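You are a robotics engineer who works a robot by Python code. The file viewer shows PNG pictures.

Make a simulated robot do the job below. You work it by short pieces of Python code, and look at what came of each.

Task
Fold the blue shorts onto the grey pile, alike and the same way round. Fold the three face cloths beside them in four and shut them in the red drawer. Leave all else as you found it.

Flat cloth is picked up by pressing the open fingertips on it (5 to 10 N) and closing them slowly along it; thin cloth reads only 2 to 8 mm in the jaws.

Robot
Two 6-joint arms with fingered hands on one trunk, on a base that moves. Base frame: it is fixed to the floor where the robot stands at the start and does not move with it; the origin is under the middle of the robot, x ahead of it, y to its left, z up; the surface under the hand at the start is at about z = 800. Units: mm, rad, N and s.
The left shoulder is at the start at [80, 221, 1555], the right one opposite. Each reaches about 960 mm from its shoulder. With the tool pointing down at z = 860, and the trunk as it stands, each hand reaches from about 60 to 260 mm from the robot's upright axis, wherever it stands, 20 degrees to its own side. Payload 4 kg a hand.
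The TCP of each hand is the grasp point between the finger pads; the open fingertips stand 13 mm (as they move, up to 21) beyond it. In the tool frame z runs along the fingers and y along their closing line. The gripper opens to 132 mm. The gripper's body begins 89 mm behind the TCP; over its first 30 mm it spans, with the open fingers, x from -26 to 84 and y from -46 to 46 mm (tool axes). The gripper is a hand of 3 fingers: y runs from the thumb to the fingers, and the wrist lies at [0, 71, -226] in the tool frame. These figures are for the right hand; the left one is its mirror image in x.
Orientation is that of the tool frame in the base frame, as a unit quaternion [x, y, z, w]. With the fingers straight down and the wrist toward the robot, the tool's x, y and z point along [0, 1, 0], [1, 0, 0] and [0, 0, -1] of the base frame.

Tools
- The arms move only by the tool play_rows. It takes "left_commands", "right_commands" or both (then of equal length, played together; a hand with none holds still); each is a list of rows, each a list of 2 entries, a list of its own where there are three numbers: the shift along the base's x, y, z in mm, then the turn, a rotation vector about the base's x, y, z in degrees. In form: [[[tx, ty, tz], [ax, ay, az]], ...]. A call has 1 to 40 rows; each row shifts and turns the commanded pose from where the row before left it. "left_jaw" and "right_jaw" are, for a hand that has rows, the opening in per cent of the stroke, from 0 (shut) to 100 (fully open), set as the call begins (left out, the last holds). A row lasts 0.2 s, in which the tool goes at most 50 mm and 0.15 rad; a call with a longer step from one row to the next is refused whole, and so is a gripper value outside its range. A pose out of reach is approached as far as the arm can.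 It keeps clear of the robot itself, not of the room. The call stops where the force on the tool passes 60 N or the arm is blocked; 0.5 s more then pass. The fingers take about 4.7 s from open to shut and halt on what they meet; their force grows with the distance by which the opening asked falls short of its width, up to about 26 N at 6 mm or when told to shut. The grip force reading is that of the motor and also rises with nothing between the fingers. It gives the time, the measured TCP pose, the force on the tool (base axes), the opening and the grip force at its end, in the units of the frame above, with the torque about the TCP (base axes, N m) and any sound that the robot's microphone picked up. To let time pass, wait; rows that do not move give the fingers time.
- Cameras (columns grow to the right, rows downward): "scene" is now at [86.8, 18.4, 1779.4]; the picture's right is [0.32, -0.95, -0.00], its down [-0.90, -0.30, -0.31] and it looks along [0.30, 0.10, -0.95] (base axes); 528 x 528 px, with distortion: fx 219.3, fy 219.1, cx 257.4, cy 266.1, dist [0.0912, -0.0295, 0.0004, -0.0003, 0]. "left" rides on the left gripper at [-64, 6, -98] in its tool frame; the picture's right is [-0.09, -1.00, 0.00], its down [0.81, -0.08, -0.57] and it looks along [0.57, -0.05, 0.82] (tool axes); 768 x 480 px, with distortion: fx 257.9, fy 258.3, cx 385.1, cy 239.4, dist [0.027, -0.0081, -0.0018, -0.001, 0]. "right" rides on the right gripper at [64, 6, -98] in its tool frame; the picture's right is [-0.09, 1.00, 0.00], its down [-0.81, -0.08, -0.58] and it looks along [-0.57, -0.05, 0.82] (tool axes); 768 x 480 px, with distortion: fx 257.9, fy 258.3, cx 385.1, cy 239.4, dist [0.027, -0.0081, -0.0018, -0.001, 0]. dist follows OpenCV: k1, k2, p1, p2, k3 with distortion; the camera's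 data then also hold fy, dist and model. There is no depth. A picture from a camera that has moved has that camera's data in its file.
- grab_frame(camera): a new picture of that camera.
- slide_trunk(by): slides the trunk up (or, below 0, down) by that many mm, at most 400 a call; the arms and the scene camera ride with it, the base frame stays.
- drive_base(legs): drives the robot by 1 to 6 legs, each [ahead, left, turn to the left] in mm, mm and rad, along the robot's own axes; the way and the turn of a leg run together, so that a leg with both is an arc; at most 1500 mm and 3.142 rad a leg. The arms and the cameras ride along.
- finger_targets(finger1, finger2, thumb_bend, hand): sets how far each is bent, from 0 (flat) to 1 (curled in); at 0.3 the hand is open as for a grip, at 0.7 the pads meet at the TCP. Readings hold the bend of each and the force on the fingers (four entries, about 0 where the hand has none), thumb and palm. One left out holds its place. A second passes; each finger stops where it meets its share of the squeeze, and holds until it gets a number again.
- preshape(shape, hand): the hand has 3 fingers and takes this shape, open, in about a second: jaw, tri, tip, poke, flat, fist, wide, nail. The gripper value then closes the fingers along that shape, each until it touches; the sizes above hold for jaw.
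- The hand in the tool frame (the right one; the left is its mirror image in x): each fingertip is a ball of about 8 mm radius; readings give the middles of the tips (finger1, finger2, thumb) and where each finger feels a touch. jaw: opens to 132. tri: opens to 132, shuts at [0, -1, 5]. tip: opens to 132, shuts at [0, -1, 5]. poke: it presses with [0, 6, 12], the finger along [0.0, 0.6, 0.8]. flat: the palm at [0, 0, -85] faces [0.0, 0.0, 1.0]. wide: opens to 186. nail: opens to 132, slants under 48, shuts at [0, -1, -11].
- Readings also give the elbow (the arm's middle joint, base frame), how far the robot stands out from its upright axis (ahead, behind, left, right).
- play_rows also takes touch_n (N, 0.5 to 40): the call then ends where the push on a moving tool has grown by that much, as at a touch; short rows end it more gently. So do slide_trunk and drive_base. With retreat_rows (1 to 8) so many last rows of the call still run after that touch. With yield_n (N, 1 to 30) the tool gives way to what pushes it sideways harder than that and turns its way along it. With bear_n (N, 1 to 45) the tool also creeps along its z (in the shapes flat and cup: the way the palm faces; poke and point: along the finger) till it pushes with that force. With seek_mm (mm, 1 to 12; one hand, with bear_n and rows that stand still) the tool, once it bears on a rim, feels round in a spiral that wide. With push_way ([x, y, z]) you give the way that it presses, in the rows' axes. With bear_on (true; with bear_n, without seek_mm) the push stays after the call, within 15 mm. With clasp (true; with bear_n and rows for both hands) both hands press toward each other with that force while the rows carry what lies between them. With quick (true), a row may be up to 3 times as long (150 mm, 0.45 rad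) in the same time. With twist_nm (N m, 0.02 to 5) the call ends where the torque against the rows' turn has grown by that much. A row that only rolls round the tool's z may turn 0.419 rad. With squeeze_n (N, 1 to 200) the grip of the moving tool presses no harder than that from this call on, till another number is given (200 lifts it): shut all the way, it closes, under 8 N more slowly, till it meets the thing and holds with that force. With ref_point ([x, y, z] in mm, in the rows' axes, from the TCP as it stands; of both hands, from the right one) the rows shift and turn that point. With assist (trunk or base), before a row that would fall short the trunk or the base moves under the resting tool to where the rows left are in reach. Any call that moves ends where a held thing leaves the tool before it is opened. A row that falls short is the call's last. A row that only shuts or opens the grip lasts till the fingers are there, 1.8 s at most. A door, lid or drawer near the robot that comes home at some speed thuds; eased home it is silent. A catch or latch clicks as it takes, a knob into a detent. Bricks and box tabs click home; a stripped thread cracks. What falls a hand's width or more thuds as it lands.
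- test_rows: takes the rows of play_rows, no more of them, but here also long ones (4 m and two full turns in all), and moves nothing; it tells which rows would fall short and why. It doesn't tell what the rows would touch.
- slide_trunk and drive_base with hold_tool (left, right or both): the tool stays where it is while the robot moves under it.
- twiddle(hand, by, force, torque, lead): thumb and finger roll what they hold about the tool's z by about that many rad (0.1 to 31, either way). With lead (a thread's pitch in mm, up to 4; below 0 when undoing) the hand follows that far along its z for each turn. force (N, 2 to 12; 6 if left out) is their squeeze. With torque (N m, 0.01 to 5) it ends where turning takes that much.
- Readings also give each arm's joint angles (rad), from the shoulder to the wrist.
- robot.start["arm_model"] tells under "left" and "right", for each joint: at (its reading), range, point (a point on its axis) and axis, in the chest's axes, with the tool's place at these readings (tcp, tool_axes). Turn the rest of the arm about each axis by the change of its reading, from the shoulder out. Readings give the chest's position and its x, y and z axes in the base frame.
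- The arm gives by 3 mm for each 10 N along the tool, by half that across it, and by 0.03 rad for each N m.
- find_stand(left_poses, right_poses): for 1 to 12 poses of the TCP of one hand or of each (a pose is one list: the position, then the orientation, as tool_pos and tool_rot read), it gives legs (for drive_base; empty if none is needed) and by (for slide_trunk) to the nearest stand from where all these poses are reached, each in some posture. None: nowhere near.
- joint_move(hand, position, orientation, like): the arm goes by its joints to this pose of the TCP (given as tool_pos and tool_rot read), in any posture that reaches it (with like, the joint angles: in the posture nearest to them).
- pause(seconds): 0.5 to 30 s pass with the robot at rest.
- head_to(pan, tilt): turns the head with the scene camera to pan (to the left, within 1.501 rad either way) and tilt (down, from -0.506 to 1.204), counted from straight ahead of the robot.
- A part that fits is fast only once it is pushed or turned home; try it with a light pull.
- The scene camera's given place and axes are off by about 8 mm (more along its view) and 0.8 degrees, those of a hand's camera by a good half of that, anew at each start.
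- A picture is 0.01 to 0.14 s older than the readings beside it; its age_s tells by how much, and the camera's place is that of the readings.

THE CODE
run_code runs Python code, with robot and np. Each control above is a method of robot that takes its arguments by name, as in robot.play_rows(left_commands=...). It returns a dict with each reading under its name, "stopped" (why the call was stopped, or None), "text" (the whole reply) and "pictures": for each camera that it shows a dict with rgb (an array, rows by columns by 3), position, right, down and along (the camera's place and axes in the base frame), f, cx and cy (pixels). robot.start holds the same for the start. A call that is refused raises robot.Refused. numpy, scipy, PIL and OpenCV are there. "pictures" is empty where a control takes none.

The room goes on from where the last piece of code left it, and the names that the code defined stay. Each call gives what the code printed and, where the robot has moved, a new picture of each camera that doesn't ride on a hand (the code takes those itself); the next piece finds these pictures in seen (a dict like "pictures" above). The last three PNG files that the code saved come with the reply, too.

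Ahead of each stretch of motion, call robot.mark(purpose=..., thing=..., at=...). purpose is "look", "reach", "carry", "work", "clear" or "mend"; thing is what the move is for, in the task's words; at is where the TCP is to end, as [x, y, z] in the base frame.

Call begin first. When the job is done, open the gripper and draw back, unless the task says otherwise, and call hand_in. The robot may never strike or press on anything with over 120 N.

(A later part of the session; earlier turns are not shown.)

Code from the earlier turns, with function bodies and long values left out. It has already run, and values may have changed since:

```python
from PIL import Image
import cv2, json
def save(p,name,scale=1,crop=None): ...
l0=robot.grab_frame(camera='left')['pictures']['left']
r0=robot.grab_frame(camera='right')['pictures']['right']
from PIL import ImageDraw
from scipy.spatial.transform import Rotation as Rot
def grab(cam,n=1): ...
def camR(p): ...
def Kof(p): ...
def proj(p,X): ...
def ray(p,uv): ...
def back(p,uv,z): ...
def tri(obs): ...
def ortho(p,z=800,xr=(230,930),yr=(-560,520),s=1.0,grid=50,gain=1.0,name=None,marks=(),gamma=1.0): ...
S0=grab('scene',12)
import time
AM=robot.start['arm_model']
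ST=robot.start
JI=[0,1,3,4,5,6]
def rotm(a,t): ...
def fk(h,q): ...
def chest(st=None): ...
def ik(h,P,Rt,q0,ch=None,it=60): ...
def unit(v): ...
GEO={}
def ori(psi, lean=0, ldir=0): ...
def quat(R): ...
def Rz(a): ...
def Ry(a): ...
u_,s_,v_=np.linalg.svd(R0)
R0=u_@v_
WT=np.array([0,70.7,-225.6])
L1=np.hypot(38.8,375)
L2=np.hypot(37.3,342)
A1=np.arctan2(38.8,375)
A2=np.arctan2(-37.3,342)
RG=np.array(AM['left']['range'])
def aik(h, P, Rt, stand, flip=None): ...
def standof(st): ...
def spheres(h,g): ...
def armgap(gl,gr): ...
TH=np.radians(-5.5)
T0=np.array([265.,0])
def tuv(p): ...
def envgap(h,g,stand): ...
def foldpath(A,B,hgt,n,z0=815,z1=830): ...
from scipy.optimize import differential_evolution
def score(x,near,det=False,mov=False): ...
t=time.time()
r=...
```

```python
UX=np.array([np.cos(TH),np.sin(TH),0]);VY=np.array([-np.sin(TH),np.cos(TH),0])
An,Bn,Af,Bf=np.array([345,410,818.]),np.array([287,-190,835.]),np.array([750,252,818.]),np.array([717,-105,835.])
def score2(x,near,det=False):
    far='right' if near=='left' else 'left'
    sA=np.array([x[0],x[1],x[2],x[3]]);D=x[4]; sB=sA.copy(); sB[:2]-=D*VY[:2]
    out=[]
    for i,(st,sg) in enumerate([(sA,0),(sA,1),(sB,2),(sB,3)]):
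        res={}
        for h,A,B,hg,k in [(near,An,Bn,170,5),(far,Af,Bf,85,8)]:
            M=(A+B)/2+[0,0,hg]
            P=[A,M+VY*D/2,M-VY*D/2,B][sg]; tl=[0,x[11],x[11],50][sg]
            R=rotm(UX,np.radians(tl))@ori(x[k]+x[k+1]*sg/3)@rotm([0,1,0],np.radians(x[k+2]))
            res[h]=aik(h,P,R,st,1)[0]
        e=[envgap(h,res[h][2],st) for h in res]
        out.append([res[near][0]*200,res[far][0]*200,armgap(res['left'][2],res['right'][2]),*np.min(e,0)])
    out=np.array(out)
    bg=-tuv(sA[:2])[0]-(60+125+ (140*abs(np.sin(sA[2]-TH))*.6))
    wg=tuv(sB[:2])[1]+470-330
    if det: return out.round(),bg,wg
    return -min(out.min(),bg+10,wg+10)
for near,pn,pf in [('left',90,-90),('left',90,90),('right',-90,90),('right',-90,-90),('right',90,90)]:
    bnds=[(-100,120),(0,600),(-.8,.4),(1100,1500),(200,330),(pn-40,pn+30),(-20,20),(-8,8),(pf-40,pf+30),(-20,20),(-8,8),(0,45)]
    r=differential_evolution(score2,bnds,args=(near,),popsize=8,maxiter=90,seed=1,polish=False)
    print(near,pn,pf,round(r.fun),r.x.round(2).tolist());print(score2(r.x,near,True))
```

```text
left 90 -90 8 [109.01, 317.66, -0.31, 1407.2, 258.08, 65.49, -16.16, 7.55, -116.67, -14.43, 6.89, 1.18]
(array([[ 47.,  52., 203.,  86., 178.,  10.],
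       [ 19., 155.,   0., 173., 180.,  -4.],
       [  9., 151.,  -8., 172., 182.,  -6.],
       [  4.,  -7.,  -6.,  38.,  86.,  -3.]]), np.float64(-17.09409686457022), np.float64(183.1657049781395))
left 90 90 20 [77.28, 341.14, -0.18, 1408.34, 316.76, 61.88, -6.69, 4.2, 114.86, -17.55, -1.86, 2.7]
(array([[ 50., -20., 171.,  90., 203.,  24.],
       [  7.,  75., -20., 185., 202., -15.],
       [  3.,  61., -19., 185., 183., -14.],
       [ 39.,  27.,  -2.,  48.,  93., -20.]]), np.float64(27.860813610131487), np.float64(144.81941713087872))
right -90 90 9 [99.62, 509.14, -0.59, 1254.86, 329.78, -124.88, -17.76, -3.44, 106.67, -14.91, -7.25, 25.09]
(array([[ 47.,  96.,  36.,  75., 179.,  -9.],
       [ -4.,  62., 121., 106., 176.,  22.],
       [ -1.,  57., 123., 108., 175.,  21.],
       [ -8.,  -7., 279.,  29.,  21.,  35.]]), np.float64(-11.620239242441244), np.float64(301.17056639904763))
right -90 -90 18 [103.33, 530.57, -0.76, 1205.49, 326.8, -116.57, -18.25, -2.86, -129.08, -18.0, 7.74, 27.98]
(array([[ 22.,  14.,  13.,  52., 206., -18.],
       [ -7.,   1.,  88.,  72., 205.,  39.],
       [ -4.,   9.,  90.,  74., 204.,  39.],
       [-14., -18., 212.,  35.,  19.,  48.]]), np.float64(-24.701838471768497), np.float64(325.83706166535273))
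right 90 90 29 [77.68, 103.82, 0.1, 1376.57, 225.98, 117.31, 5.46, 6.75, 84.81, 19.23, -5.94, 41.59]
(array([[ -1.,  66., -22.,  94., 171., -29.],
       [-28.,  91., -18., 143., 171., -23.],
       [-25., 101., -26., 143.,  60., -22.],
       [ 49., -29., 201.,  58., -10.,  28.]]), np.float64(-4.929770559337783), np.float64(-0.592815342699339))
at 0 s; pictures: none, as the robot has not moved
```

```python
def pose(h,st=None):
    st=st or ST
    return np.array(st[h+'_tool_pos'],float),Rot.from_quat(st[h+'_tool_rot']).as_matrix()
def torows(P0,Rs0,poses):
    rows=[];P=np.array(P0,float);R=Rs0
    for Q,S in poses:
        rows.append([(np.asarray(Q,float)-P).tolist(),np.degrees(Rot.from_matrix(S@R.T).as_rotvec()).tolist()]);P=np.asarray(Q,float);R=S
    return rows
def remap(poses,stand):
    c=standof(ST);Rd=Rz(c[2]-stand[2])
    return [(Rd@(np.asarray(P,float)-[stand[0],stand[1],stand[3]])+[c[0],c[1],c[3]],Rd@R) for P,R in poses]
def oracle(stand,left=None,right=None):
    kw={}
    if left: kw['left_commands']=torows(*pose('left'),remap(left,stand))
    if right: kw['right_commands']=torows(*pose('right'),remap(right,stand))
    return robot.test_rows(**kw)['text']
def tl(a): return rotm(UX,np.radians(a))
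for hd in [10,-5,-20]:
  for z in [1300,1400]:
    stand=(10,0,np.radians(hd),z)
    L=[((400,350,900),ori(70)),((345,410,818),ori(70)),((340,200,1000),tl(10)@ori(70)),((320,0,980),tl(20)@ori(70)),((295,-120,900),tl(30)@ori(70)),((287,-190,835),tl(35)@ori(70))]
    Rr=[((450,-450,950),ori(-60))]*6
    print(hd,z,[round(aik('left',P,R,stand,1)[0][0],2) for P,R in L]);print(oracle(stand,L,Rr).split('left fingertips')[0])
```

```text
10 1300 [np.float64(-0.55), np.float64(-0.52), np.float64(-0.6), np.float64(-0.39), np.float64(-0.12), np.float64(0.11)]
left hand would fall short: row 1, 2, 3, 4, 5, 6 (row 1: joint 5 at its end (1 is at the shoulder); short by 294.0 mm and 1.012 rad; no clear posture reaches the last pose from here; it does with the base -100.0 mm ahead and 0.0 to the left; with assist the robot looks for a place from which the rows are in reach)
right hand would fall short: row 1, 2, 3, 4, 5, 6 (row 1: joint 5 at its end (1 is at the shoulder); short by 562.0 mm and 1.187 rad; no clear posture reaches the last pose from here; with assist the robot looks for a place from which the rows are in reach)

10 1400 [np.float64(-0.36), np.float64(-0.28), np.float64(-0.39), np.float64(-0.13), np.float64(0.14), np.float64(0.39)]
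left hand would fall short: row 1, 2, 3, 4, 5, 6 (row 1: joint 5 at its end (1 is at the shoulder); short by 195.0 mm and 0.995 rad; no clear posture reaches the last pose from here; it does with the base -100.0 mm ahead and 0.0 to the left and the trunk moved by -150.0; with assist the robot looks for a place from which the rows are in reach)
right hand would fall short: row 1, 2, 3, 4, 5, 6 (row 1: joint 5 at its end (1 is at the shoulder); short by 504.0 mm and 1.204 rad; no clear posture reaches the last pose from here; it does with the base -318.0 mm ahead and -318.0 to the left; with assist the robot looks for a place from which the rows are in reach)

-5 1300 [np.float64(-0.65), np.float64(-0.6), np.float64(-0.65), np.float64(-0.42), np.float64(-0.15), np.float64(0.06)]
left hand would fall short: row 1, 2, 3, 4, 5, 6 (row 1: joint 5 at its end (1 is at the shoulder); short by 328.0 mm and 1.274 rad; no clear posture reaches the last pose from here; it does with the base 0.0 mm ahead and 100.0 to the left; with assist the robot looks for a place from which the rows are in reach)
right hand would fall short: row 1, 2, 3, 4, 5, 6 (row 1: joint 5 at its end (1 is at the shoulder); short by 484.0 mm and 0.942 rad; no clear posture reaches the last pose from here; it does with the base 0.0 mm ahead and -600.0 to the left; with assist the robot looks for a place from which the rows are in reach)

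-5 1400 [np.float64(-0.44), np.float64(-0.34), np.float64(-0.43), np.float64(-0.13), np.float64(0.11), np.float64(0.33)]
left hand would fall short: row 1, 2, 3, 4, 5, 6 (row 1: joint 5 at its end (1 is at the shoulder); short by 243.0 mm and 1.239 rad; no clear posture reaches the last pose from here; it does with the base 0.0 mm ahead and 100.0 to the left and the trunk moved by -150.0; with assist the robot looks for a place from which the rows are in reach)
right hand would fall short: row 1, 2, 3, 4, 5, 6 (row 1: joint 5 at its end (1 is at the shoulder); short by 416.0 mm and 0.925 rad; no clear posture reaches the last pose from here; it does with the base 424.0 mm ahead and -424.0 to the left; with assist the robot looks for a place from which the rows are in reach)

-20 1300 [np.float64(-0.75), np.float64(-0.67), np.float64(-0.71), np.float64(-0.46), np.float64(-0.18), np.float64(0.02)]
left hand would fall short: row 1, 2, 3, 4, 5, 6 (row 1: joint 5 at its end (1 is at the shoulder); short by 407.0 mm and 1.518 rad; no clear posture reaches the last pose from here; it does with the base -100.0 mm ahead and 0.0 to the left; with assist the robot looks for a place from which the rows are in reach)
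right hand would fall short: row 1, 2, 3, 4, 5, 6 (row 1: joint 5 at its end (1 is at the shoulder); short by 429.0 mm and 0.681 rad; no clear posture reaches the last pose from here; with assist the robot looks for a place from which the rows are in reach)

-20 1400 [np.float64(-0.53), np.float64(-0.4), np.float64(-0.5), np.float64(-0.12), np.float64(0.1), np.float64(0.29)]
left hand would fall short: row 1, 2, 3, 4, 5, 6 (row 1: joint 5 at its end (1 is at the shoulder); short by 340.0 mm and 1.501 rad; no clear posture reaches the last pose from here; it does with the base 0.0 mm ahead and 100.0 to the left; with assist the robot looks for a place from which the rows are in reach)
right hand would fall short: row 1, 2, 3, 4, 5, 6 (row 1: joint 5 at its end (1 is at the shoulder); short by 351.0 mm and 0.663 rad; no clear posture reaches the last pose from here; with assist the robot looks for a place from which the rows are in reach)
at 0 s; pictures: scene
```

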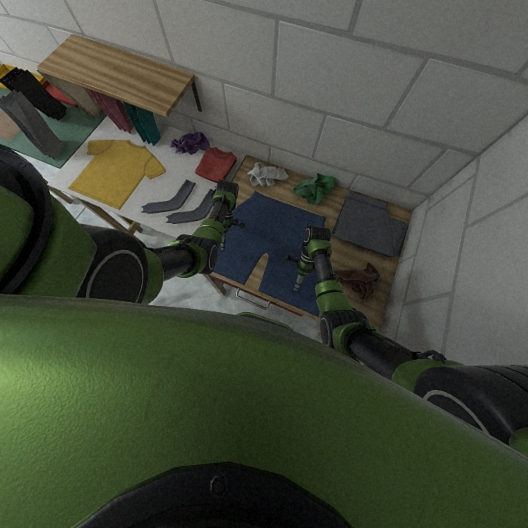

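```python
def feas(h,P,stand,lean=0,ldir=0,mg=0.03,flip=1):
    return [p for p in range(-180,181,5) if aik(h,P,ori(p,lean,ldir),stand,flip)[0][0]>mg]
def spans(l):
    if not l: return '-'
    o=[];a=b=l[0]
    for v in l[1:]:
        if v-b>5: o.append((a,b));a=v
        b=v
    o.append((a,b));return ' '.join('%d..%d'%x for x in o)
for z in [1585,1520,1450,1400,1350,1300,1250,1200]:
    print('chest',z)
    for r in [150,250,350,450,550,620,680,720]:
        P=(76.3+r,221,815);print('   r',r,spans(feas('left',P,(0,0,0,z))),'  | flip',spans(feas('left',P,(0,0,0,z),flip=-1)))
```

```text
chest 1585
   r 150 -175..175   | flip -175..-45 45..175
   r 250 -175..175   | flip -170..-35 35..170
   r 350 -175..175   | flip -165..-35 35..165
   r 450 -175..-80 80..175   | flip -165..-80 80..165
   r 550 -   | flip -
   r 620 -   | flip -
   r 680 -   | flip -
   r 720 -   | flip -
chest 1520
   r 150 -175..-35 35..175   | flip -170..-40 40..170
   r 250 -175..-40 40..175   | flip -165..-40 40..165
   r 350 -175..-35 35..175   | flip -165..-35 35..165
   r 450 -170..170   | flip -160..-35 35..160
   r 550 -175..-110 110..175   | flip -165..-110 110..165
   r 620 -   | flip -
   r 680 -   | flip -
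   r 720 -   | flip -
chest 1450
   r 150 -175..-70 65..175   | flip -170..-70 65..170
   r 250 -175..-70 70..175   | flip -165..-70 70..165
   r 350 -170..-65 65..170   | flip -160..-65 65..160
   r 450 -170..-50 50..170   | flip -160..-50 50..160
   r 550 -170..-60 60..170   | flip -160..-60 60..160
   r 620 -170..-120 120..170   | flip -160..-120 120..160
   r 680 -   | flip -
   r 720 -   | flip -
chest 1400
   r 150 -175..-80 80..175   | flip -165..-80 80..165
   r 250 -170..-80 80..170   | flip -160..-80 80..160
   r 350 -170..-75 75..170   | flip -160..-75 75..160
   r 450 -170..-70 70..170   | flip -155..-70 70..155
   r 550 -170..170   | flip -155..-30 30..155
   r 620 -170..-95 95..170   | flip -160..-95 95..160
   r 680 -170..-150 150..170   | flip -160..-150 150..160
   r 720 -   | flip -
chest 1350
   r 150 -175..-95 95..175   | flip -165..-95 95..165
   r 250 -170..-90 90..170   | flip -160..-90 90..160
   r 350 -170..-90 90..170   | flip -155..-90 90..155
   r 450 -170..-80 80..170   | flip -155..-80 80..155
   r 550 -170..-65 65..170   | flip -155..-65 65..155
   r 620 -170..-70 70..170   | flip -155..-70 70..155
   r 680 -170..-120 120..170   | flip -160..-120 120..160
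   r 720 -   | flip -
chest 1300
   r 150 -120..-105 105..120   | flip -120..-105 105..120
   r 250 -170..-100 100..170   | flip -160..-100 100..160
   r 350 -170..-100 100..170   | flip -155..-100 100..155
   r 450 -170..-90 90..170   | flip -155..-90 90..155
   r 550 -170..-80 80..170   | flip -155..-80 80..155
   r 620 -170..-50 50..170   | flip -155..-50 50..155
   r 680 -170..-105 105..170   | flip -155..-105 105..155
   r 720 -170..-140 140..170   | flip -160..-140 140..160
chest 1250
   r 150 -   | flip -
   r 250 -140..-115 115..140   | flip -140..-115 115..140
   r 350 -170..-110 110..170   | flip -155..-110 110..155
   r 450 -170..-100 100..170   | flip -155..-100 100..155
   r 550 -170..-90 90..170   | flip -155..-90 90..155
   r 620 -170..-70 70..170   | flip -155..-70 70..155
   r 680 -170..-90 90..170   | flip -155..-90 90..155
   r 720 -170..-125 125..170   | flip -155..-125 125..155
chest 1200
   r 150 -   | flip -
   r 250 -   | flip -
   r 350 -165..-120 120..165   | flip -155..-120 120..155
   r 450 -165..-110 110..165   | flip -155..-110 110..155
   r 550 -165..-100 100..165   | flip -155..-100 100..155
   r 620 -170..-85 85..170   | flip -155..-85 85..155
   r 680 -170..-80 80..170   | flip -155..-80 80..155
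   r 720 -170..-110 110..170   | flip -155..-110 110..155
at 0 s; pictures: none, as the robot has not moved
```

```python
def carry(P,R,sA,sB):
    Rd=Rz(sB[2]-sA[2]); return Rd@(np.asarray(P,float)-[sA[0],sA[1],sA[3]])+[sB[0],sB[1],sB[3]],Rd@R
def keys(x):
    sA=np.array([x[0],x[1],x[2],x[3]]);sB=np.array([x[4],x[5],x[6],x[3]])
    K=[]
    K.append((sA,(An,ori(x[7])),(Af,ori(x[8]))))
    Ln=(np.array([360,290,1000.]),ori(x[7]-5,8,90));Rf=(np.array([735,190,915.]),ori(x[8],10,90))
    K.append((sA,Ln,Rf))
    K.append((sB,carry(*Ln,sA,sB),carry(*Rf,sA,sB)))
    K.append((sB,(np.array([335,30,960.]),ori(x[9]+15,15,x[9])),(Bf,ori(x[10],35,x[10]+180))))
    K.append((sB,(Bn,ori(x[9],35,x[9])),(np.array([600,-330,950.]),ori(-130))))
    return K
def score3(x,det=False):
    out=[]
    for st,L,R in keys(x):
        a=aik('left',*L,st,1)[0];b=aik('right',*R,st,1)[0]
        e=[envgap('left',a[2],st),envgap('right',b[2],st)]
        out.append([a[0]*200,b[0]*200,armgap(a[2],b[2]),*np.min(e,0)])
    out=np.array(out)
    K=keys(x);P=K[2][2][0]; pen=max(0,np.linalg.norm(P[:2]-[730,0])-50)
    if det: return out.round(),K[2][1][0].round(),K[2][2][0].round()
    return -out.min()+pen*.5
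bnds=[(-40,30),(-50,110),(-.3,.7),(1250,1500),(-60,30),(-110,110),(-.7,.5),(95,140),(-125,-95),(55,100),(-105,-70)]
r=differential_evolution(score3,bnds,popsize=10,maxiter=120,seed=1,polish=False)
print(round(r.fun),r.x.round(2).tolist());print(score3(r.x,True))
```

```text
35 [-21.14, 80.71, 0.2, 1289.93, -59.99, -93.48, 0.14, 137.48, -115.46, 99.76, -101.73]
(array([[ 53., -33., 298.,  95., 165.,  16.],
       [-34., 116., 182., 128., 173.,  18.],
       [-34., 116., 182., 134.,  84.,  18.],
       [-31.,  33., 181.,  89.,  84.,   1.],
       [ 21.,  41., -34.,  89.,  63., -35.]]), array([ 332.,   94., 1000.]), array([701., -26., 915.]))
at 0 s; pictures: none, as the robot has not moved
```

```python
def oracle(stand,left=None,right=None,preL=None,preR=None):
    kw={}
    L=(preL or [])+remap(left,stand) if left else None
    R=(preR or [])+remap(right,stand) if right else None
    if L: kw['left_commands']=torows(*pose('left'),L)
    if R: kw['right_commands']=torows(*pose('right'),R)
    t=robot.test_rows(**kw)['text']
    return '\n'.join(l for l in t.split('\n') if 'fingertips' not in l)
preL=[((470,290,851),ori(60)),((450,300,900),ori(130))]
preR=[((400,-120,850),ori(-50)),((400,-300,900),ori(-130))]
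for hd in [25,10,-5]:
  for z in [1350,1450]:
    stand=(0,0,np.radians(hd),z)
    L=[((345,410,818),ori(135)),((340,200,930),ori(120,10,90)),((320,0,930),ori(105,20,90)),((295,-120,900),ori(95,30,90)),((287,-190,835),ori(90,35,90))]
    Rr=[((450,-350,900),ori(-150))]*5
    print(hd,z,[float(round(aik('left',P,R,stand,1)[0][0],2)) for P,R in L]);print(oracle(stand,L,Rr,preL,preR))
```

```text
25 1350 [0.31, 0.16, 0.14, 0.18, 0.4]
left hand would fall short: row 7 (row 7: the arm would meet the other arm; short by 91.0 mm and 0.122 rad; no clear posture reaches the last pose from here; it does with the base 100.0 mm ahead and 0.0 to the left; it does with the tool turned by [-0.175, -0.384, -0.297] rad about the base axes; with assist the robot looks for a place from which the rows are in reach)
25 1450 [0.53, 0.44, 0.42, 0.44, 0.19]
left hand would fall short: row 6, 7 (row 6: the arm would meet the other arm; short by 4.0 mm and 0.0 rad; no clear posture reaches the last pose from here; it does with the base 141.0 mm ahead and -141.0 to the left; it does with the tool turned by [-0.175, -0.384, -0.297] rad about the base axes; with assist the robot looks for a place from which the rows are in reach)
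10 1350 [0.24, 0.15, 0.11, 0.14, 0.33]
left hand would fall short: row 7 (row 7: the arm would meet the other arm; short by 43.0 mm and 0.052 rad; no clear posture reaches the last pose from here; it does with the base -100.0 mm ahead and 0.0 to the left; with assist the robot looks for a place from which the rows are in reach)
10 1450 [0.46, 0.36, 0.41, 0.34, 0.34]
left hand would fall short: row 7 (row 7: the arm would meet the other arm; short by 46.0 mm and 0.052 rad; no clear posture reaches the last pose from here; it does with the base -71.0 mm ahead and 71.0 to the left and the trunk moved by -300.0; with assist the robot looks for a place from which the rows are in reach)
-5 1350 [0.13, 0.01, 0.1, 0.09, 0.24]
left hand would fall short: row 7 (row 7: the arm would meet the other arm; short by 22.0 mm and 0.035 rad; the last pose is in reach with the trunk moved by -100.0 mm; with assist the robot looks for a place from which the rows are in reach)
-5 1450 [0.35, 0.24, 0.35, 0.25, 0.25]
left hand would fall short: row 4, 7 (row 4: the arm would meet the robot's body; short by 61.0 mm and 0.087 rad; the last pose is in reach with the trunk moved by -200.0 mm; with assist the robot looks for a place from which the rows are in reach)
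at 0 s; pictures: scene
```

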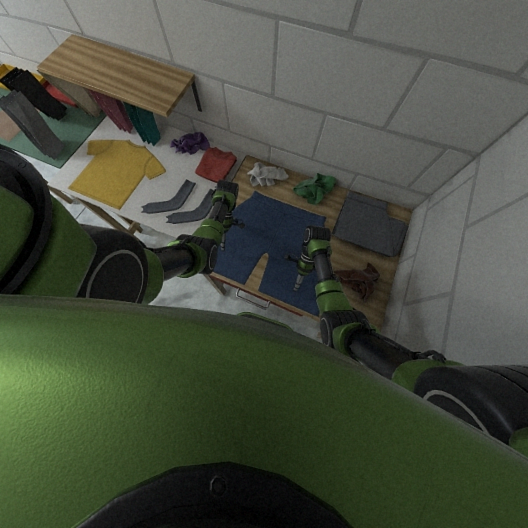

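```python
def envgap(h,g,stand):
    a,ra=spheres(h,g); uv=tuv(a)
    tb=np.hypot(np.maximum(-uv[:,0]-20,0),np.maximum(a[:,2]-800,0))-ra
    wall=np.minimum(uv[:,1]+470-ra,710-uv[:,0]-ra)
    c=(a-np.array([stand[0],stand[1],0]))@Rz(stand[2])
    body=np.hypot(c[:,0]+30,c[:,1])-95-ra
    return min(tb[:13].min(),tb[16]), wall.min(), body[3:].min()
def path4(x,n=7):
    Pn=foldpath(An,Bn,x[12],n,818,835);Pf=foldpath(Af,Bf,110,n,818,835);K=[]
    for i in range(n):
        s=i/(n-1)
        pl=x[4]+(x[5]-x[4])*s; pr=x[6]+(x[7]-x[6])*s
        Rl=ori(pl,x[8]*s**x[13],pl)@rotm([0,1,0],np.radians(x[10]))
        Rr=ori(pr,x[9]*s,pr+180)@rotm([0,1,0],np.radians(x[11]))
        K.append(((Pn[i],Rl),(Pf[i],Rr)))
    return K
def score4(x,det=False):
    st=x[:4];out=[]
    for L,R in path4(x):
        a=aik('left',*L,st,1)[0];b=aik('right',*R,st,1)[0]
        e=[envgap('left',a[2],st),envgap('right',b[2],st)]
        out.append([a[0]*200,b[0]*200,armgap(a[2],b[2]),*np.min(e,0)])
    out=np.array(out)
    if det: return out.round()
    return -out.min()
bnds=[(-40,40),(-90,110),(-.2,.7),(1250,1500),(100,145),(75,110),(-125,-95),(-110,-85),(35,50),(35,50),(-8,8),(-8,8),(100,200),(.6,1.5)]
r=differential_evolution(score4,bnds,popsize=10,maxiter=120,seed=1,polish=False)
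print(round(r.fun),r.x.round(2).tolist());print(score4(r.x,True)); X4=r.x
```

```text
26 [38.8, 71.62, 0.27, 1399.72, 107.11, 104.11, -104.51, -85.4, 37.46, 38.39, -5.25, -0.88, 101.34, 1.41]
[[ 40. -25. 302.  94. 160.  58.]
 [ 35.  62. 289. 146. 160.  56.]
 [ 49. 133. 199. 185. 159.  84.]
 [ 65.  94.  83. 201. 157.  67.]
 [ 40.  61. -22. 187. 154.  12.]
 [ 17.  38. -25. 145. 150. -20.]
 [  8. -24.  83.  85. 145. -26.]]
at 0 s; pictures: none, as the robot has not moved
```

```python
def score4(x,det=False):
    st=x[:4];out=[]
    for L,R in path4(x):
        a=aik('left',*L,st,1)[0];b=aik('right',*R,st,1)[0]
        e=[envgap('left',a[2],st),envgap('right',b[2],st)]
        m=np.min(e,0)
        out.append([a[0]*200,b[0]*200,armgap(a[2],b[2])+25,m[0],m[1],m[2]+60])
    out=np.array(out)
    if det: return out.round()
    return -out.min()
bnds=[(-40,40),(-90,110),(-.2,.7),(1250,1500),(100,145),(75,115),(-125,-95),(-110,-85),(35,50),(35,50),(-8,8),(-8,8),(100,200),(.6,1.5)]
r=differential_evolution(score4,bnds,popsize=10,maxiter=150,seed=2,polish=False)
print(round(r.fun),r.x.round(2).tolist());print(score4(r.x,True)); X4=r.x
K=path4(X4,11)
print(oracle(X4[:4],[k[0] for k in K],[k[1] for k in K],preL,[((420,-120,850),ori(-50)),((450,-150,900),ori(-120))]))
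```

```text
-12 [38.46, 43.23, 0.39, 1385.16, 103.24, 91.58, -117.04, -85.45, 35.48, 35.86, -7.46, -6.0, 102.19, 1.45]
[[ 26.  13. 335.  88. 156. 143.]
 [ 14. 101. 318. 143. 156. 136.]
 [ 33. 135. 232. 184. 155. 143.]
 [ 51.  94. 120. 200. 152. 128.]
 [ 58.  58.  13. 185. 148.  66.]
 [ 69.  30.  12. 143. 143.  26.]
 [ 63.  15. 111.  83. 138.  12.]]
left hand would fall short: row 10, 11, 12 (row 10: the arm would meet the other arm; short by 16.0 mm and 0.017 rad; no clear posture reaches the last pose from here; it does with the base 71.0 mm ahead and -71.0 to the left; it does with the tool turned by [-0.07, -0.192, -0.157] rad about the base axes; with assist the robot looks for a place from which the rows are in reach)
at 0 s; pictures: scene
```

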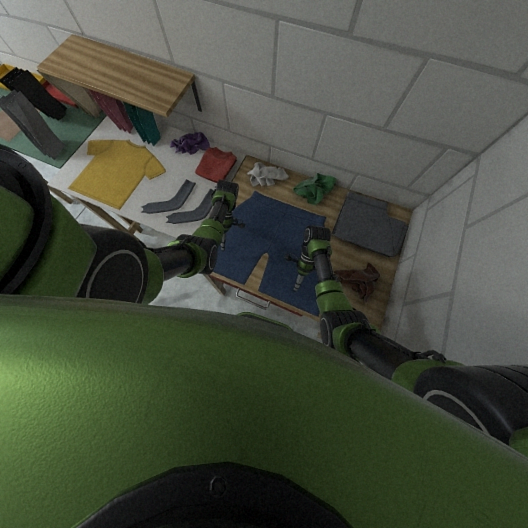

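```python
def path5(x,ss):
    K=[]
    for s in ss:
        t=np.pi*s;c=(1-np.cos(t))/2
        Pn=An+(Bn-An)*c+[0,0,x[12]*np.sin(t)];Pf=Af+(Bf-Af)*c+[0,0,110*np.sin(t)]
        pl=x[4]+(x[5]-x[4])*s; pr=x[6]+(x[7]-x[6])*s
        K.append(((Pn,ori(pl,x[8]*s**x[13],pl)),(Pf,ori(pr,x[9]*s,pr+180))))
    return K
def score5(x,det=False):
    out=[]
    for st,ss in [(x[:4],[0,.2,x[14]]),([x[10],x[11],x[15],x[3]],[x[14],.6,.7,.85,1])]:
      for L,R in path5(x,ss):
        a=aik('left',*L,st,1)[0];b=aik('right',*R,st,1)[0]
        e=[envgap('left',a[2],st),envgap('right',b[2],st)]
        m=np.min(e,0)
        out.append([a[0]*200,b[0]*200,armgap(a[2],b[2]),m[0],m[1],m[2]+60])
    out=np.array(out)
    if det: return out.round()
    return -out.min()
bnds=[(-20,40),(-90,110),(-.2,.7),(1250,1500),(100,140),(75,115),(-125,-95),(-110,-85),(38,50),(38,50),(-20,40),(-110,50),(110,200),(.6,1.5),(.3,.55),(-.4,.3)]
r=differential_evolution(score5,bnds,popsize=10,maxiter=170,seed=2,polish=False)
print(round(r.fun),r.x.round(2).tolist());print(score5(r.x,True)); X5=r.x
K=path5(X5,np.linspace(0,X5[14],5))
print(oracle(X5[:4],[k[0] for k in K],[k[1] for k in K],preL,[((420,-120,850),ori(-50)),((450,-150,900),ori(-120))]))
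K=path5(X5,np.linspace(X5[14],1,7))
print(oracle([X5[10],X5[11],X5[15],X5[3]],[k[0] for k in K],[k[1] for k in K],preL,[((420,-120,850),ori(-50)),((450,-150,900),ori(-120))]))
```

```text
-7 [39.35, 97.87, 0.64, 1441.22, 104.46, 76.89, -96.43, -91.79, 38.11, 38.47, 39.47, -109.4, 114.52, 1.49, 0.5, 0.27]
[[ 61.  80. 297.  95. 159. 153.]
 [ 37. 134. 235. 160. 159. 147.]
 [ 55.  67.  31. 206. 158.  93.]
 [ 12.  89. 201. 206.  96. 141.]
 [ 36. 125. 131. 200.  96. 148.]
 [ 48. 132.  67. 183.  96. 121.]
 [ 64.  91.   7. 141.  96.  83.]
 [ 85.   7.  81.  85.  96.  59.]]
every row is in reach
every row is in reach
at 0 s; pictures: scene
```

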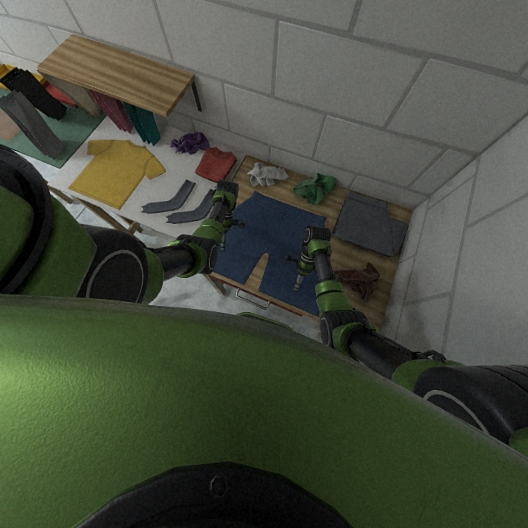

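```python
from scipy.interpolate import CubicSpline, PchipInterpolator
from scipy.spatial.transform import RotationSpline, Slerp
LOG=[]
def brief(r,hs=('left','right')):
    print('t',r.get('time'),'stopped:',r['stopped'],'| stand',np.round(standof(r),3).tolist())
    for h in hs:
        print(' ',h,r[h+'_tool_pos'],'F',r[h+'_force'],'gap',r[h+'_finger_gap'],'grip',r[h+'_grip_force'],'ff',r[h+'_finger forces'],'q',r[h+'_joint angles'])
    known=('left_','right_','time:','trunk travel','robot x','chest ','head pan','stands out')
    for l in r['text'].split('\n'):
        if not l.startswith(known) and l.strip(): print('  >',l)
def upd(r,show=True):
    global ST
    ST=r; LOG.append({k:v for k,v in r.items() if k!='pictures'})
    if show: brief(r)
    return r
CMD={h:pose(h) for h in ['left','right']}
def dense(start,wps,m=200):
    Ps=np.array([start[0]]+[np.asarray(w[0],float) for w in wps]);Rs=Rot.from_matrix([start[1]]+[w[1] for w in wps])
    return Ps,Rs
def plan(paths,step=40,rstep=0.125,n=None,ease=True):
    # paths: {hand:[(P,R),...]} with the same number of way points; smooth rows through them
    D={h:dense(CMD[h],w) for h,w in paths.items()}
    seg=np.max([np.maximum(np.linalg.norm(np.diff(P,axis=0),axis=1)/step,(R[1:]*R[:-1].inv()).magnitude()/rstep) for P,R in D.values()],0)+1e-3
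    T=np.r_[0,np.cumsum(seg)]
    N=n or int(np.ceil(T[-1]))+(2 if ease else 0)
    while True:
        w=np.ones(N)
        if ease and N>=4: w[0]=w[-1]=.45; w[1]=w[-2]=.85
        ts=np.minimum(np.cumsum(w)/w.sum()*T[-1],T[-1]); out={};ok=True
        for h,(P,R) in D.items():
            Q=PchipInterpolator(T,P)(ts)
            S=(RotationSpline(T,R)(ts) if len(T)>2 else Slerp(T,R)(ts)).as_matrix()
            out[h]=list(zip(Q,S)); rows=np.array(torows(*CMD[h],out[h]))
            if np.linalg.norm(rows[:,0],axis=1).max()>49 or np.linalg.norm(rows[:,1],axis=1).max()>8.4: ok=False
        if ok: return out
        N+=1
def margins(pl,stand=None):
    stand=stand or standof(ST);n=len(next(iter(pl.values())));G={};o={}
    for h in ['left','right']:
        fl=1 if ST[h+'_joint angles'][5]<0 else -1
        a=[aik(h,*p,stand,fl)[0] for p in pl.get(h,[CMD[h]]*n)];G[h]=a
        if h in pl:
            e=np.array([envgap(h,x[2],stand) for x in a]);q=np.array([x[1] for x in a])
            o[h]=dict(jm=round(float(min(x[0] for x in a)),2),tab=int(e[:,0].min()),wall=int(e[:,1].min()),dq=round(float(np.abs(np.diff(q,axis=0)).max()),2) if n>1 else 0)
    o['gap']=int(min(armgap(a[2],b[2]) for a,b in zip(G['left'],G['right'])));o['n']=n
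    return o
def test(pl):
    t=''
    kw={h+'_commands':torows(*CMD[h],p)[:40] for h,p in pl.items()}
    t=robot.test_rows(**kw)['text']
    return '\n'.join(l for l in t.split('\n') if 'fingertips' not in l)
def play(pl,show=True,check=True,**kw):
    n=len(next(iter(pl.values())))
    for i in range(0,n,40):
        part={h:p[i:i+40] for h,p in pl.items()}
        if check:
            t=test(part)
            if 'every row is in reach' not in t: raise RuntimeError(t)
        r=robot.play_rows(**{h+'_commands':torows(*CMD[h],p) for h,p in part.items()},**kw)
        upd(r,show and (i+40>=n or r['stopped']))
        for h,p in part.items():
            CMD[h]=pose(h) if (r['stopped'] or 'bear_n' in kw or 'touch_n' in kw or 'yield_n' in kw or np.linalg.norm(pose(h)[0]-p[-1][0])>8) else (np.array(p[-1][0]),p[-1][1])
        if r['stopped']: break
    return r
def go(left=None,right=None,step=40,rstep=.125,n=None,ease=True,**kw):
    pl=plan({h:w for h,w in [('left',left),('right',right)] if w},step,rstep,n,ease)
    print(margins(pl)); return play(pl,**kw)
def sync():
    for h in CMD: CMD[h]=pose(h)
pl=plan({'left':[((470,280,900),ori(35,8)),((440,270,1010),ori(80))],'right':[((480,-85,900),ori(0,18)),((610,-110,1010),ori(5,35))]})
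print(margins(pl),test(pl))
robot.mark(purpose='look',thing='grey pile',at=[610,-110,1010])
r=play(pl,left_jaw=45,right_jaw=100)
print(r['pictures'].keys())
R1=grab('right',4);L1p=grab('left',4);S1=grab('scene',10)
save(R1,'a.png',1.8);save(L1p,'b.png',1.5)
```

```text
{'left': {'jm': -0.08, 'tab': 131, 'wall': 398, 'dq': 0.14}, 'right': {'jm': 0.03, 'tab': 128, 'wall': 168, 'dq': 0.06}, 'gap': 192, 'n': 14} left hand would fall short: row 5, 7, 8, 9, 10, 11, 12, 13, 14 (row 5: joint 5 at its end (1 is at the shoulder); short by 8.0 mm and 0.052 rad; no clear posture reaches the last pose from here; it does with the base 71.0 mm ahead and 71.0 to the left; it does with the tool turned by [0.262, -0.052, 0.0] rad about the base axes; with assist the robot looks for a place from which the rows are in reach)
Traceback (most recent call last):
  File "code14", line 74, in <module>
    r=play(pl,left_jaw=45,right_jaw=100)
  File "code14", line 59, in play
    if 'every row is in reach' not in t: raise RuntimeError(t)
                                         ^^^^^^^^^^^^^^^^^^^^^
RuntimeError: left hand would fall short: row 5, 7, 8, 9, 10, 11, 12, 13, 14 (row 5: joint 5 at its end (1 is at the shoulder); short by 8.0 mm and 0.052 rad; no clear posture reaches the last pose from here; it does with the base 71.0 mm ahead and 71.0 to the left; it does with the tool turned by [0.262, -0.052, 0.0] rad about the base axes; with assist the robot looks for a place from which the rows are in reach)
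at 0 s; pictures: scene
```

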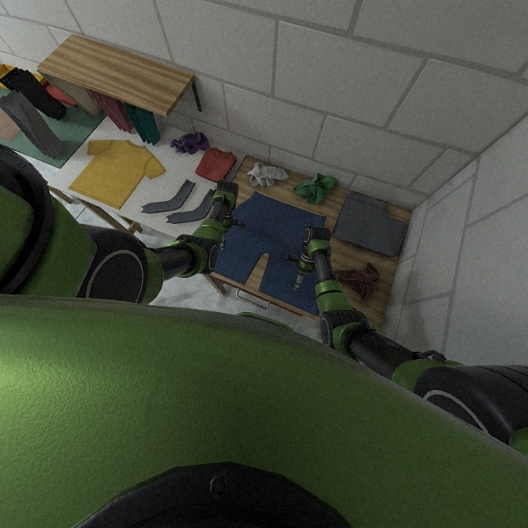

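```python
pl=plan({'left':[((480,260,890),ori(42,12)),((460,200,980),ori(90,12))],'right':[((480,-85,900),ori(0,18)),((610,-110,1010),ori(5,35))]})
print(margins(pl),test(pl))
robot.mark(purpose='look',thing='grey pile',at=[610,-110,1010])
r=play(pl,left_jaw=45,right_jaw=100)
print(r['pictures'].keys())
R1=grab('right',4);L1p=grab('left',4);S1=grab('scene',10)
save(R1,'a.png',1.8);save(L1p,'b.png',1.5)
```

```text
{'left': {'jm': 0.04, 'tab': 129, 'wall': 398, 'dq': 0.13}, 'right': {'jm': 0.03, 'tab': 127, 'wall': 168, 'dq': 0.05}, 'gap': 186, 'n': 15} every row is in reach
t 4.5 stopped: None | stand [3.1, 0.5, 0.0, 1554.9]
  left [458.5, 199.8, 981.0] F [-4.6, -3.4, 1.6] gap 58.9 grip 0.0 ff [0.0, 0.1, 0.0, 0.0, 0.0, 0.0] q [0.15, -0.126, 0.0, 1.878, 0.724, -1.646, 1.442]
  right [608.8, -110.9, 1010.3] F [-0.4, -0.3, 1.5] gap 131.8 grip 0.0 ff [0.1, 0.1, 0.0, 0.0, 0.0, 0.1] q [-0.25, 0.244, 0.0, 1.543, -0.038, -1.883, 0.169]
  > left joints allow a turn about the tool's z of: [0.524, -1.396]
  > right joints allow a turn about the tool's z of: [2.618, -3.142]
dict_keys([])
at 5 s; pictures: scene, a.png, b.png
```

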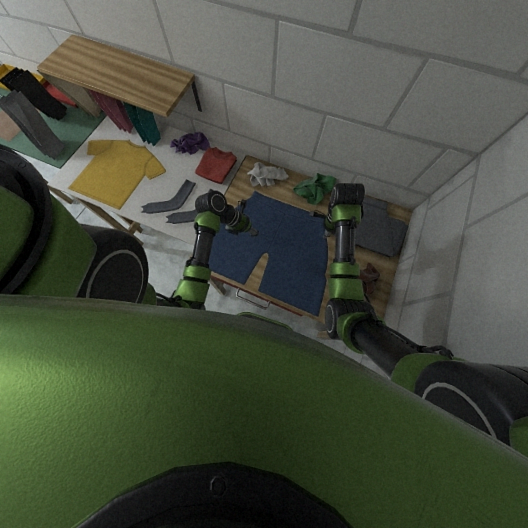

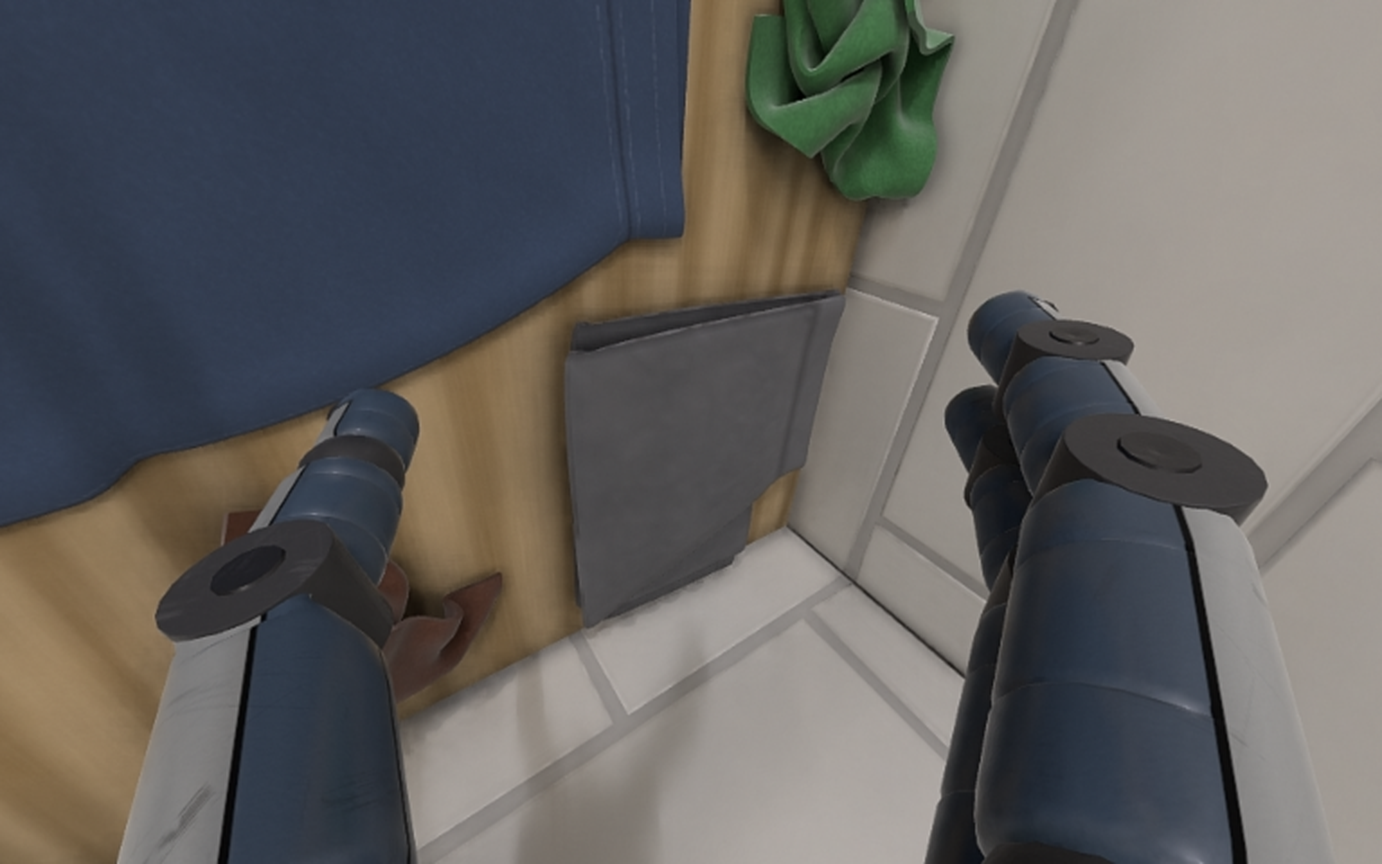

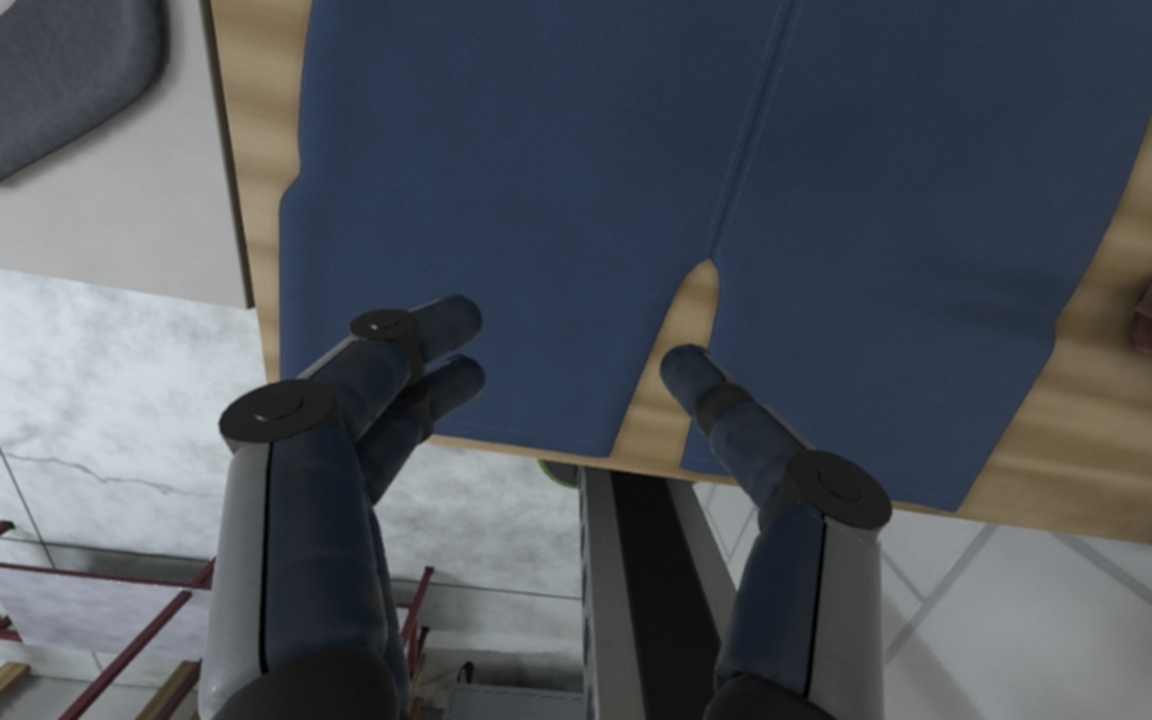

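```python
im=R1['rgb'].astype(float); im=np.clip((im-20)*1.9,0,255).astype(np.uint8)
save(im,'a.png',5,(290,140,490,360))
ortho(R1,803,xr=(500,1000),yr=(-560,60),s=1.8,gain=1.2,name='b.png')
ortho(L1p,803,xr=(200,720),yr=(-300,520),s=1.5,gain=1.2,name='c.png')
```

```text
at 5 s; pictures: a.png, b.png, c.png
```

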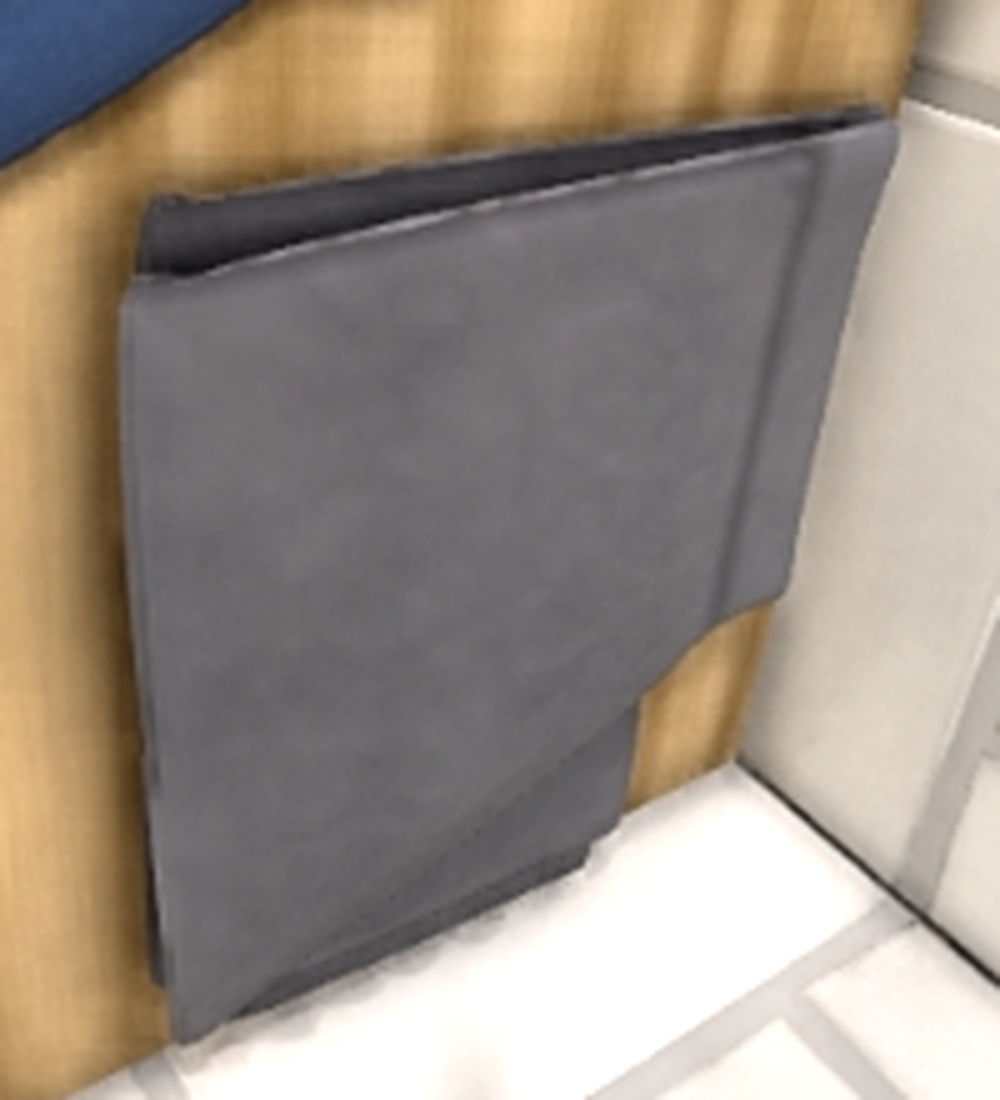

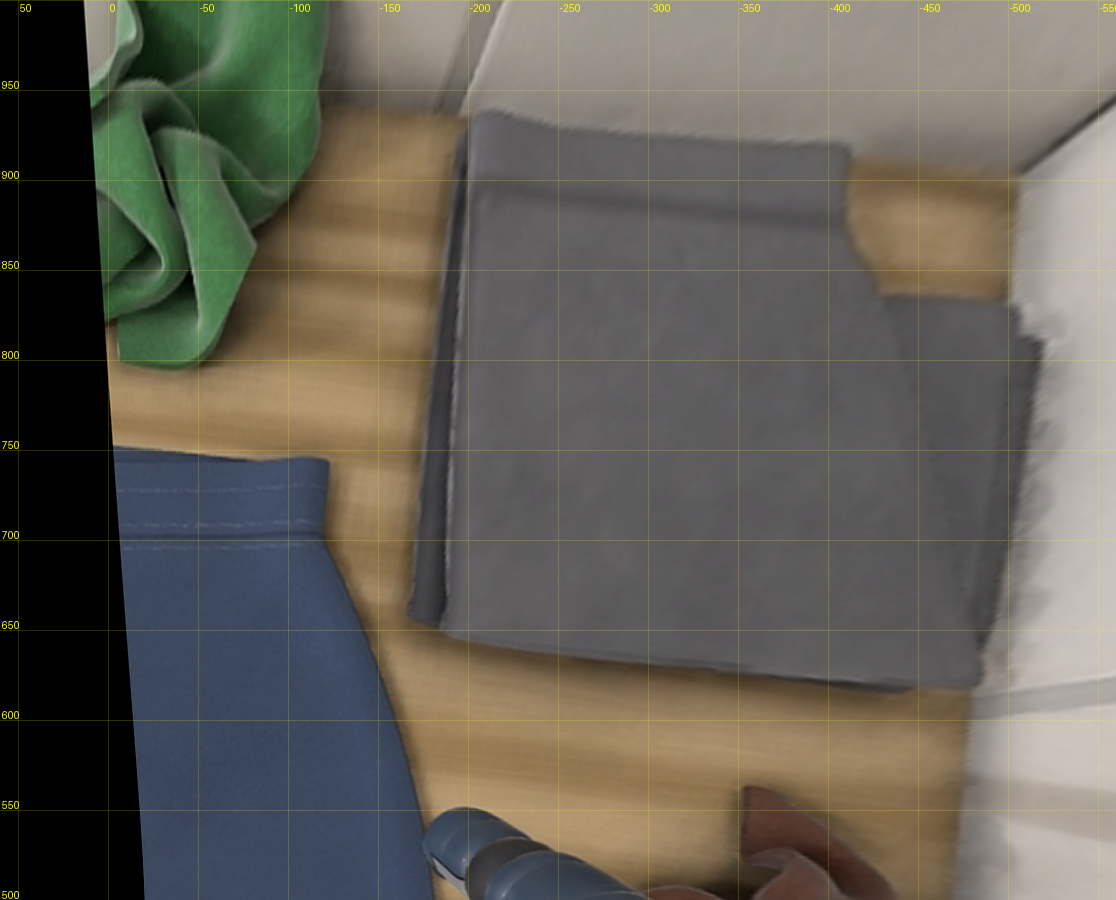

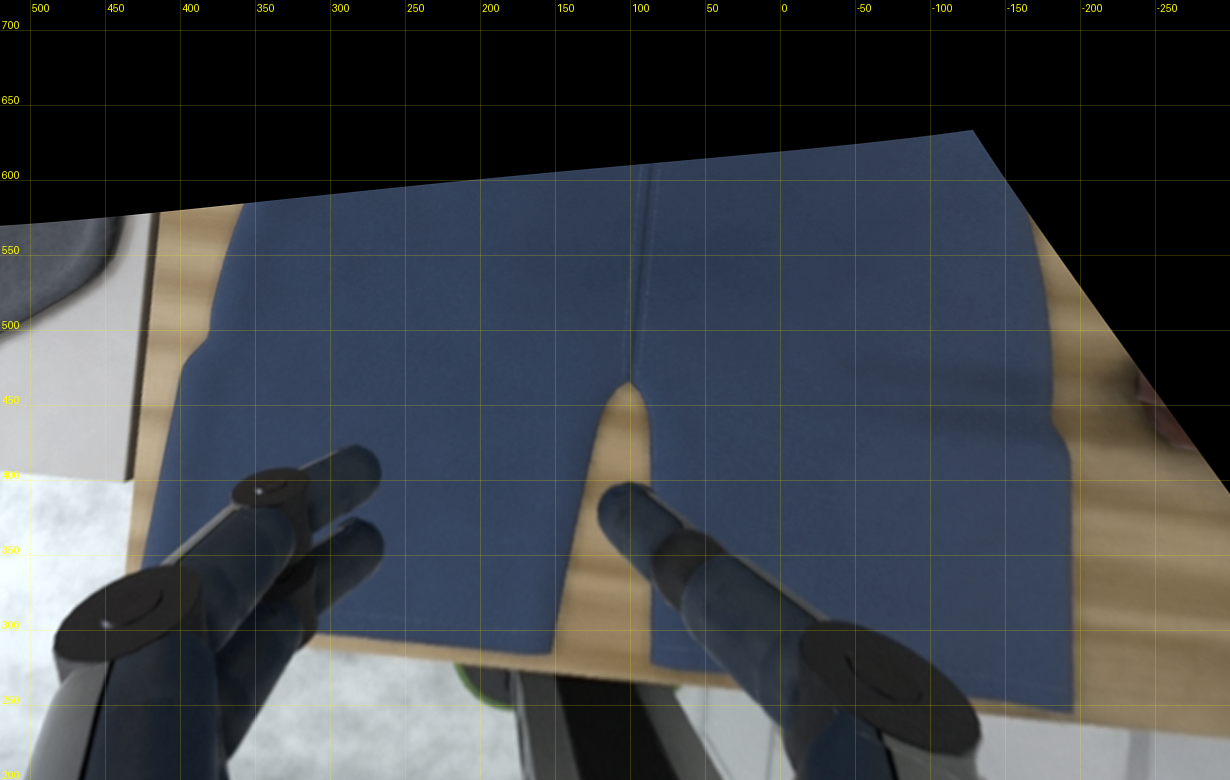

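```python
def zoom(p,box,name,s=None,gain=1.0,gamma=1.0,tick=None,marks=()):
    x0,y0,x1,y1=box; s=s or int(max(1,min(1100/(x1-x0),1000/(y1-y0))))
    rgb=p['rgb'] if isinstance(p,dict) else p
    M=np.array([[s,0,-x0*s],[0,s,-y0*s]],float)
    im=cv2.warpAffine(rgb,M,(int((x1-x0)*s),int((y1-y0)*s)),flags=cv2.INTER_CUBIC)
    I=Image.fromarray(np.clip(255*(im.astype(float)*gain/255)**gamma,0,255).astype(np.uint8));D=ImageDraw.Draw(I,'RGBA')
    tick=tick or (10 if s>=5 else 20 if s>=3 else 50)
    for x in range(-(-x0//tick)*tick,x1,tick): D.line([((x-x0)*s,0),((x-x0)*s,I.height)],fill=(255,255,0,35));D.text(((x-x0)*s+2,2),str(x),fill=(255,255,0,255))
    for y in range(-(-y0//tick)*tick,y1,tick): D.line([(0,(y-y0)*s),(I.width,(y-y0)*s)],fill=(255,255,0,35));D.text((2,(y-y0)*s+2),str(y),fill=(255,255,0,255))
    for m in marks:
        u,v=(m[0]-x0)*s,(m[1]-y0)*s
        if np.isfinite(u): D.ellipse([u-4,v-4,u+4,v+4],outline=(255,0,0,255))
    I.save(name)
zoom(S0,(300,150,460,320),'a.png',6,gain=1.9)
zoom(R1,(280,100,560,440),'b.png',3,gain=1.2)
```

```text
at 5 s; pictures: a.png, b.png
```

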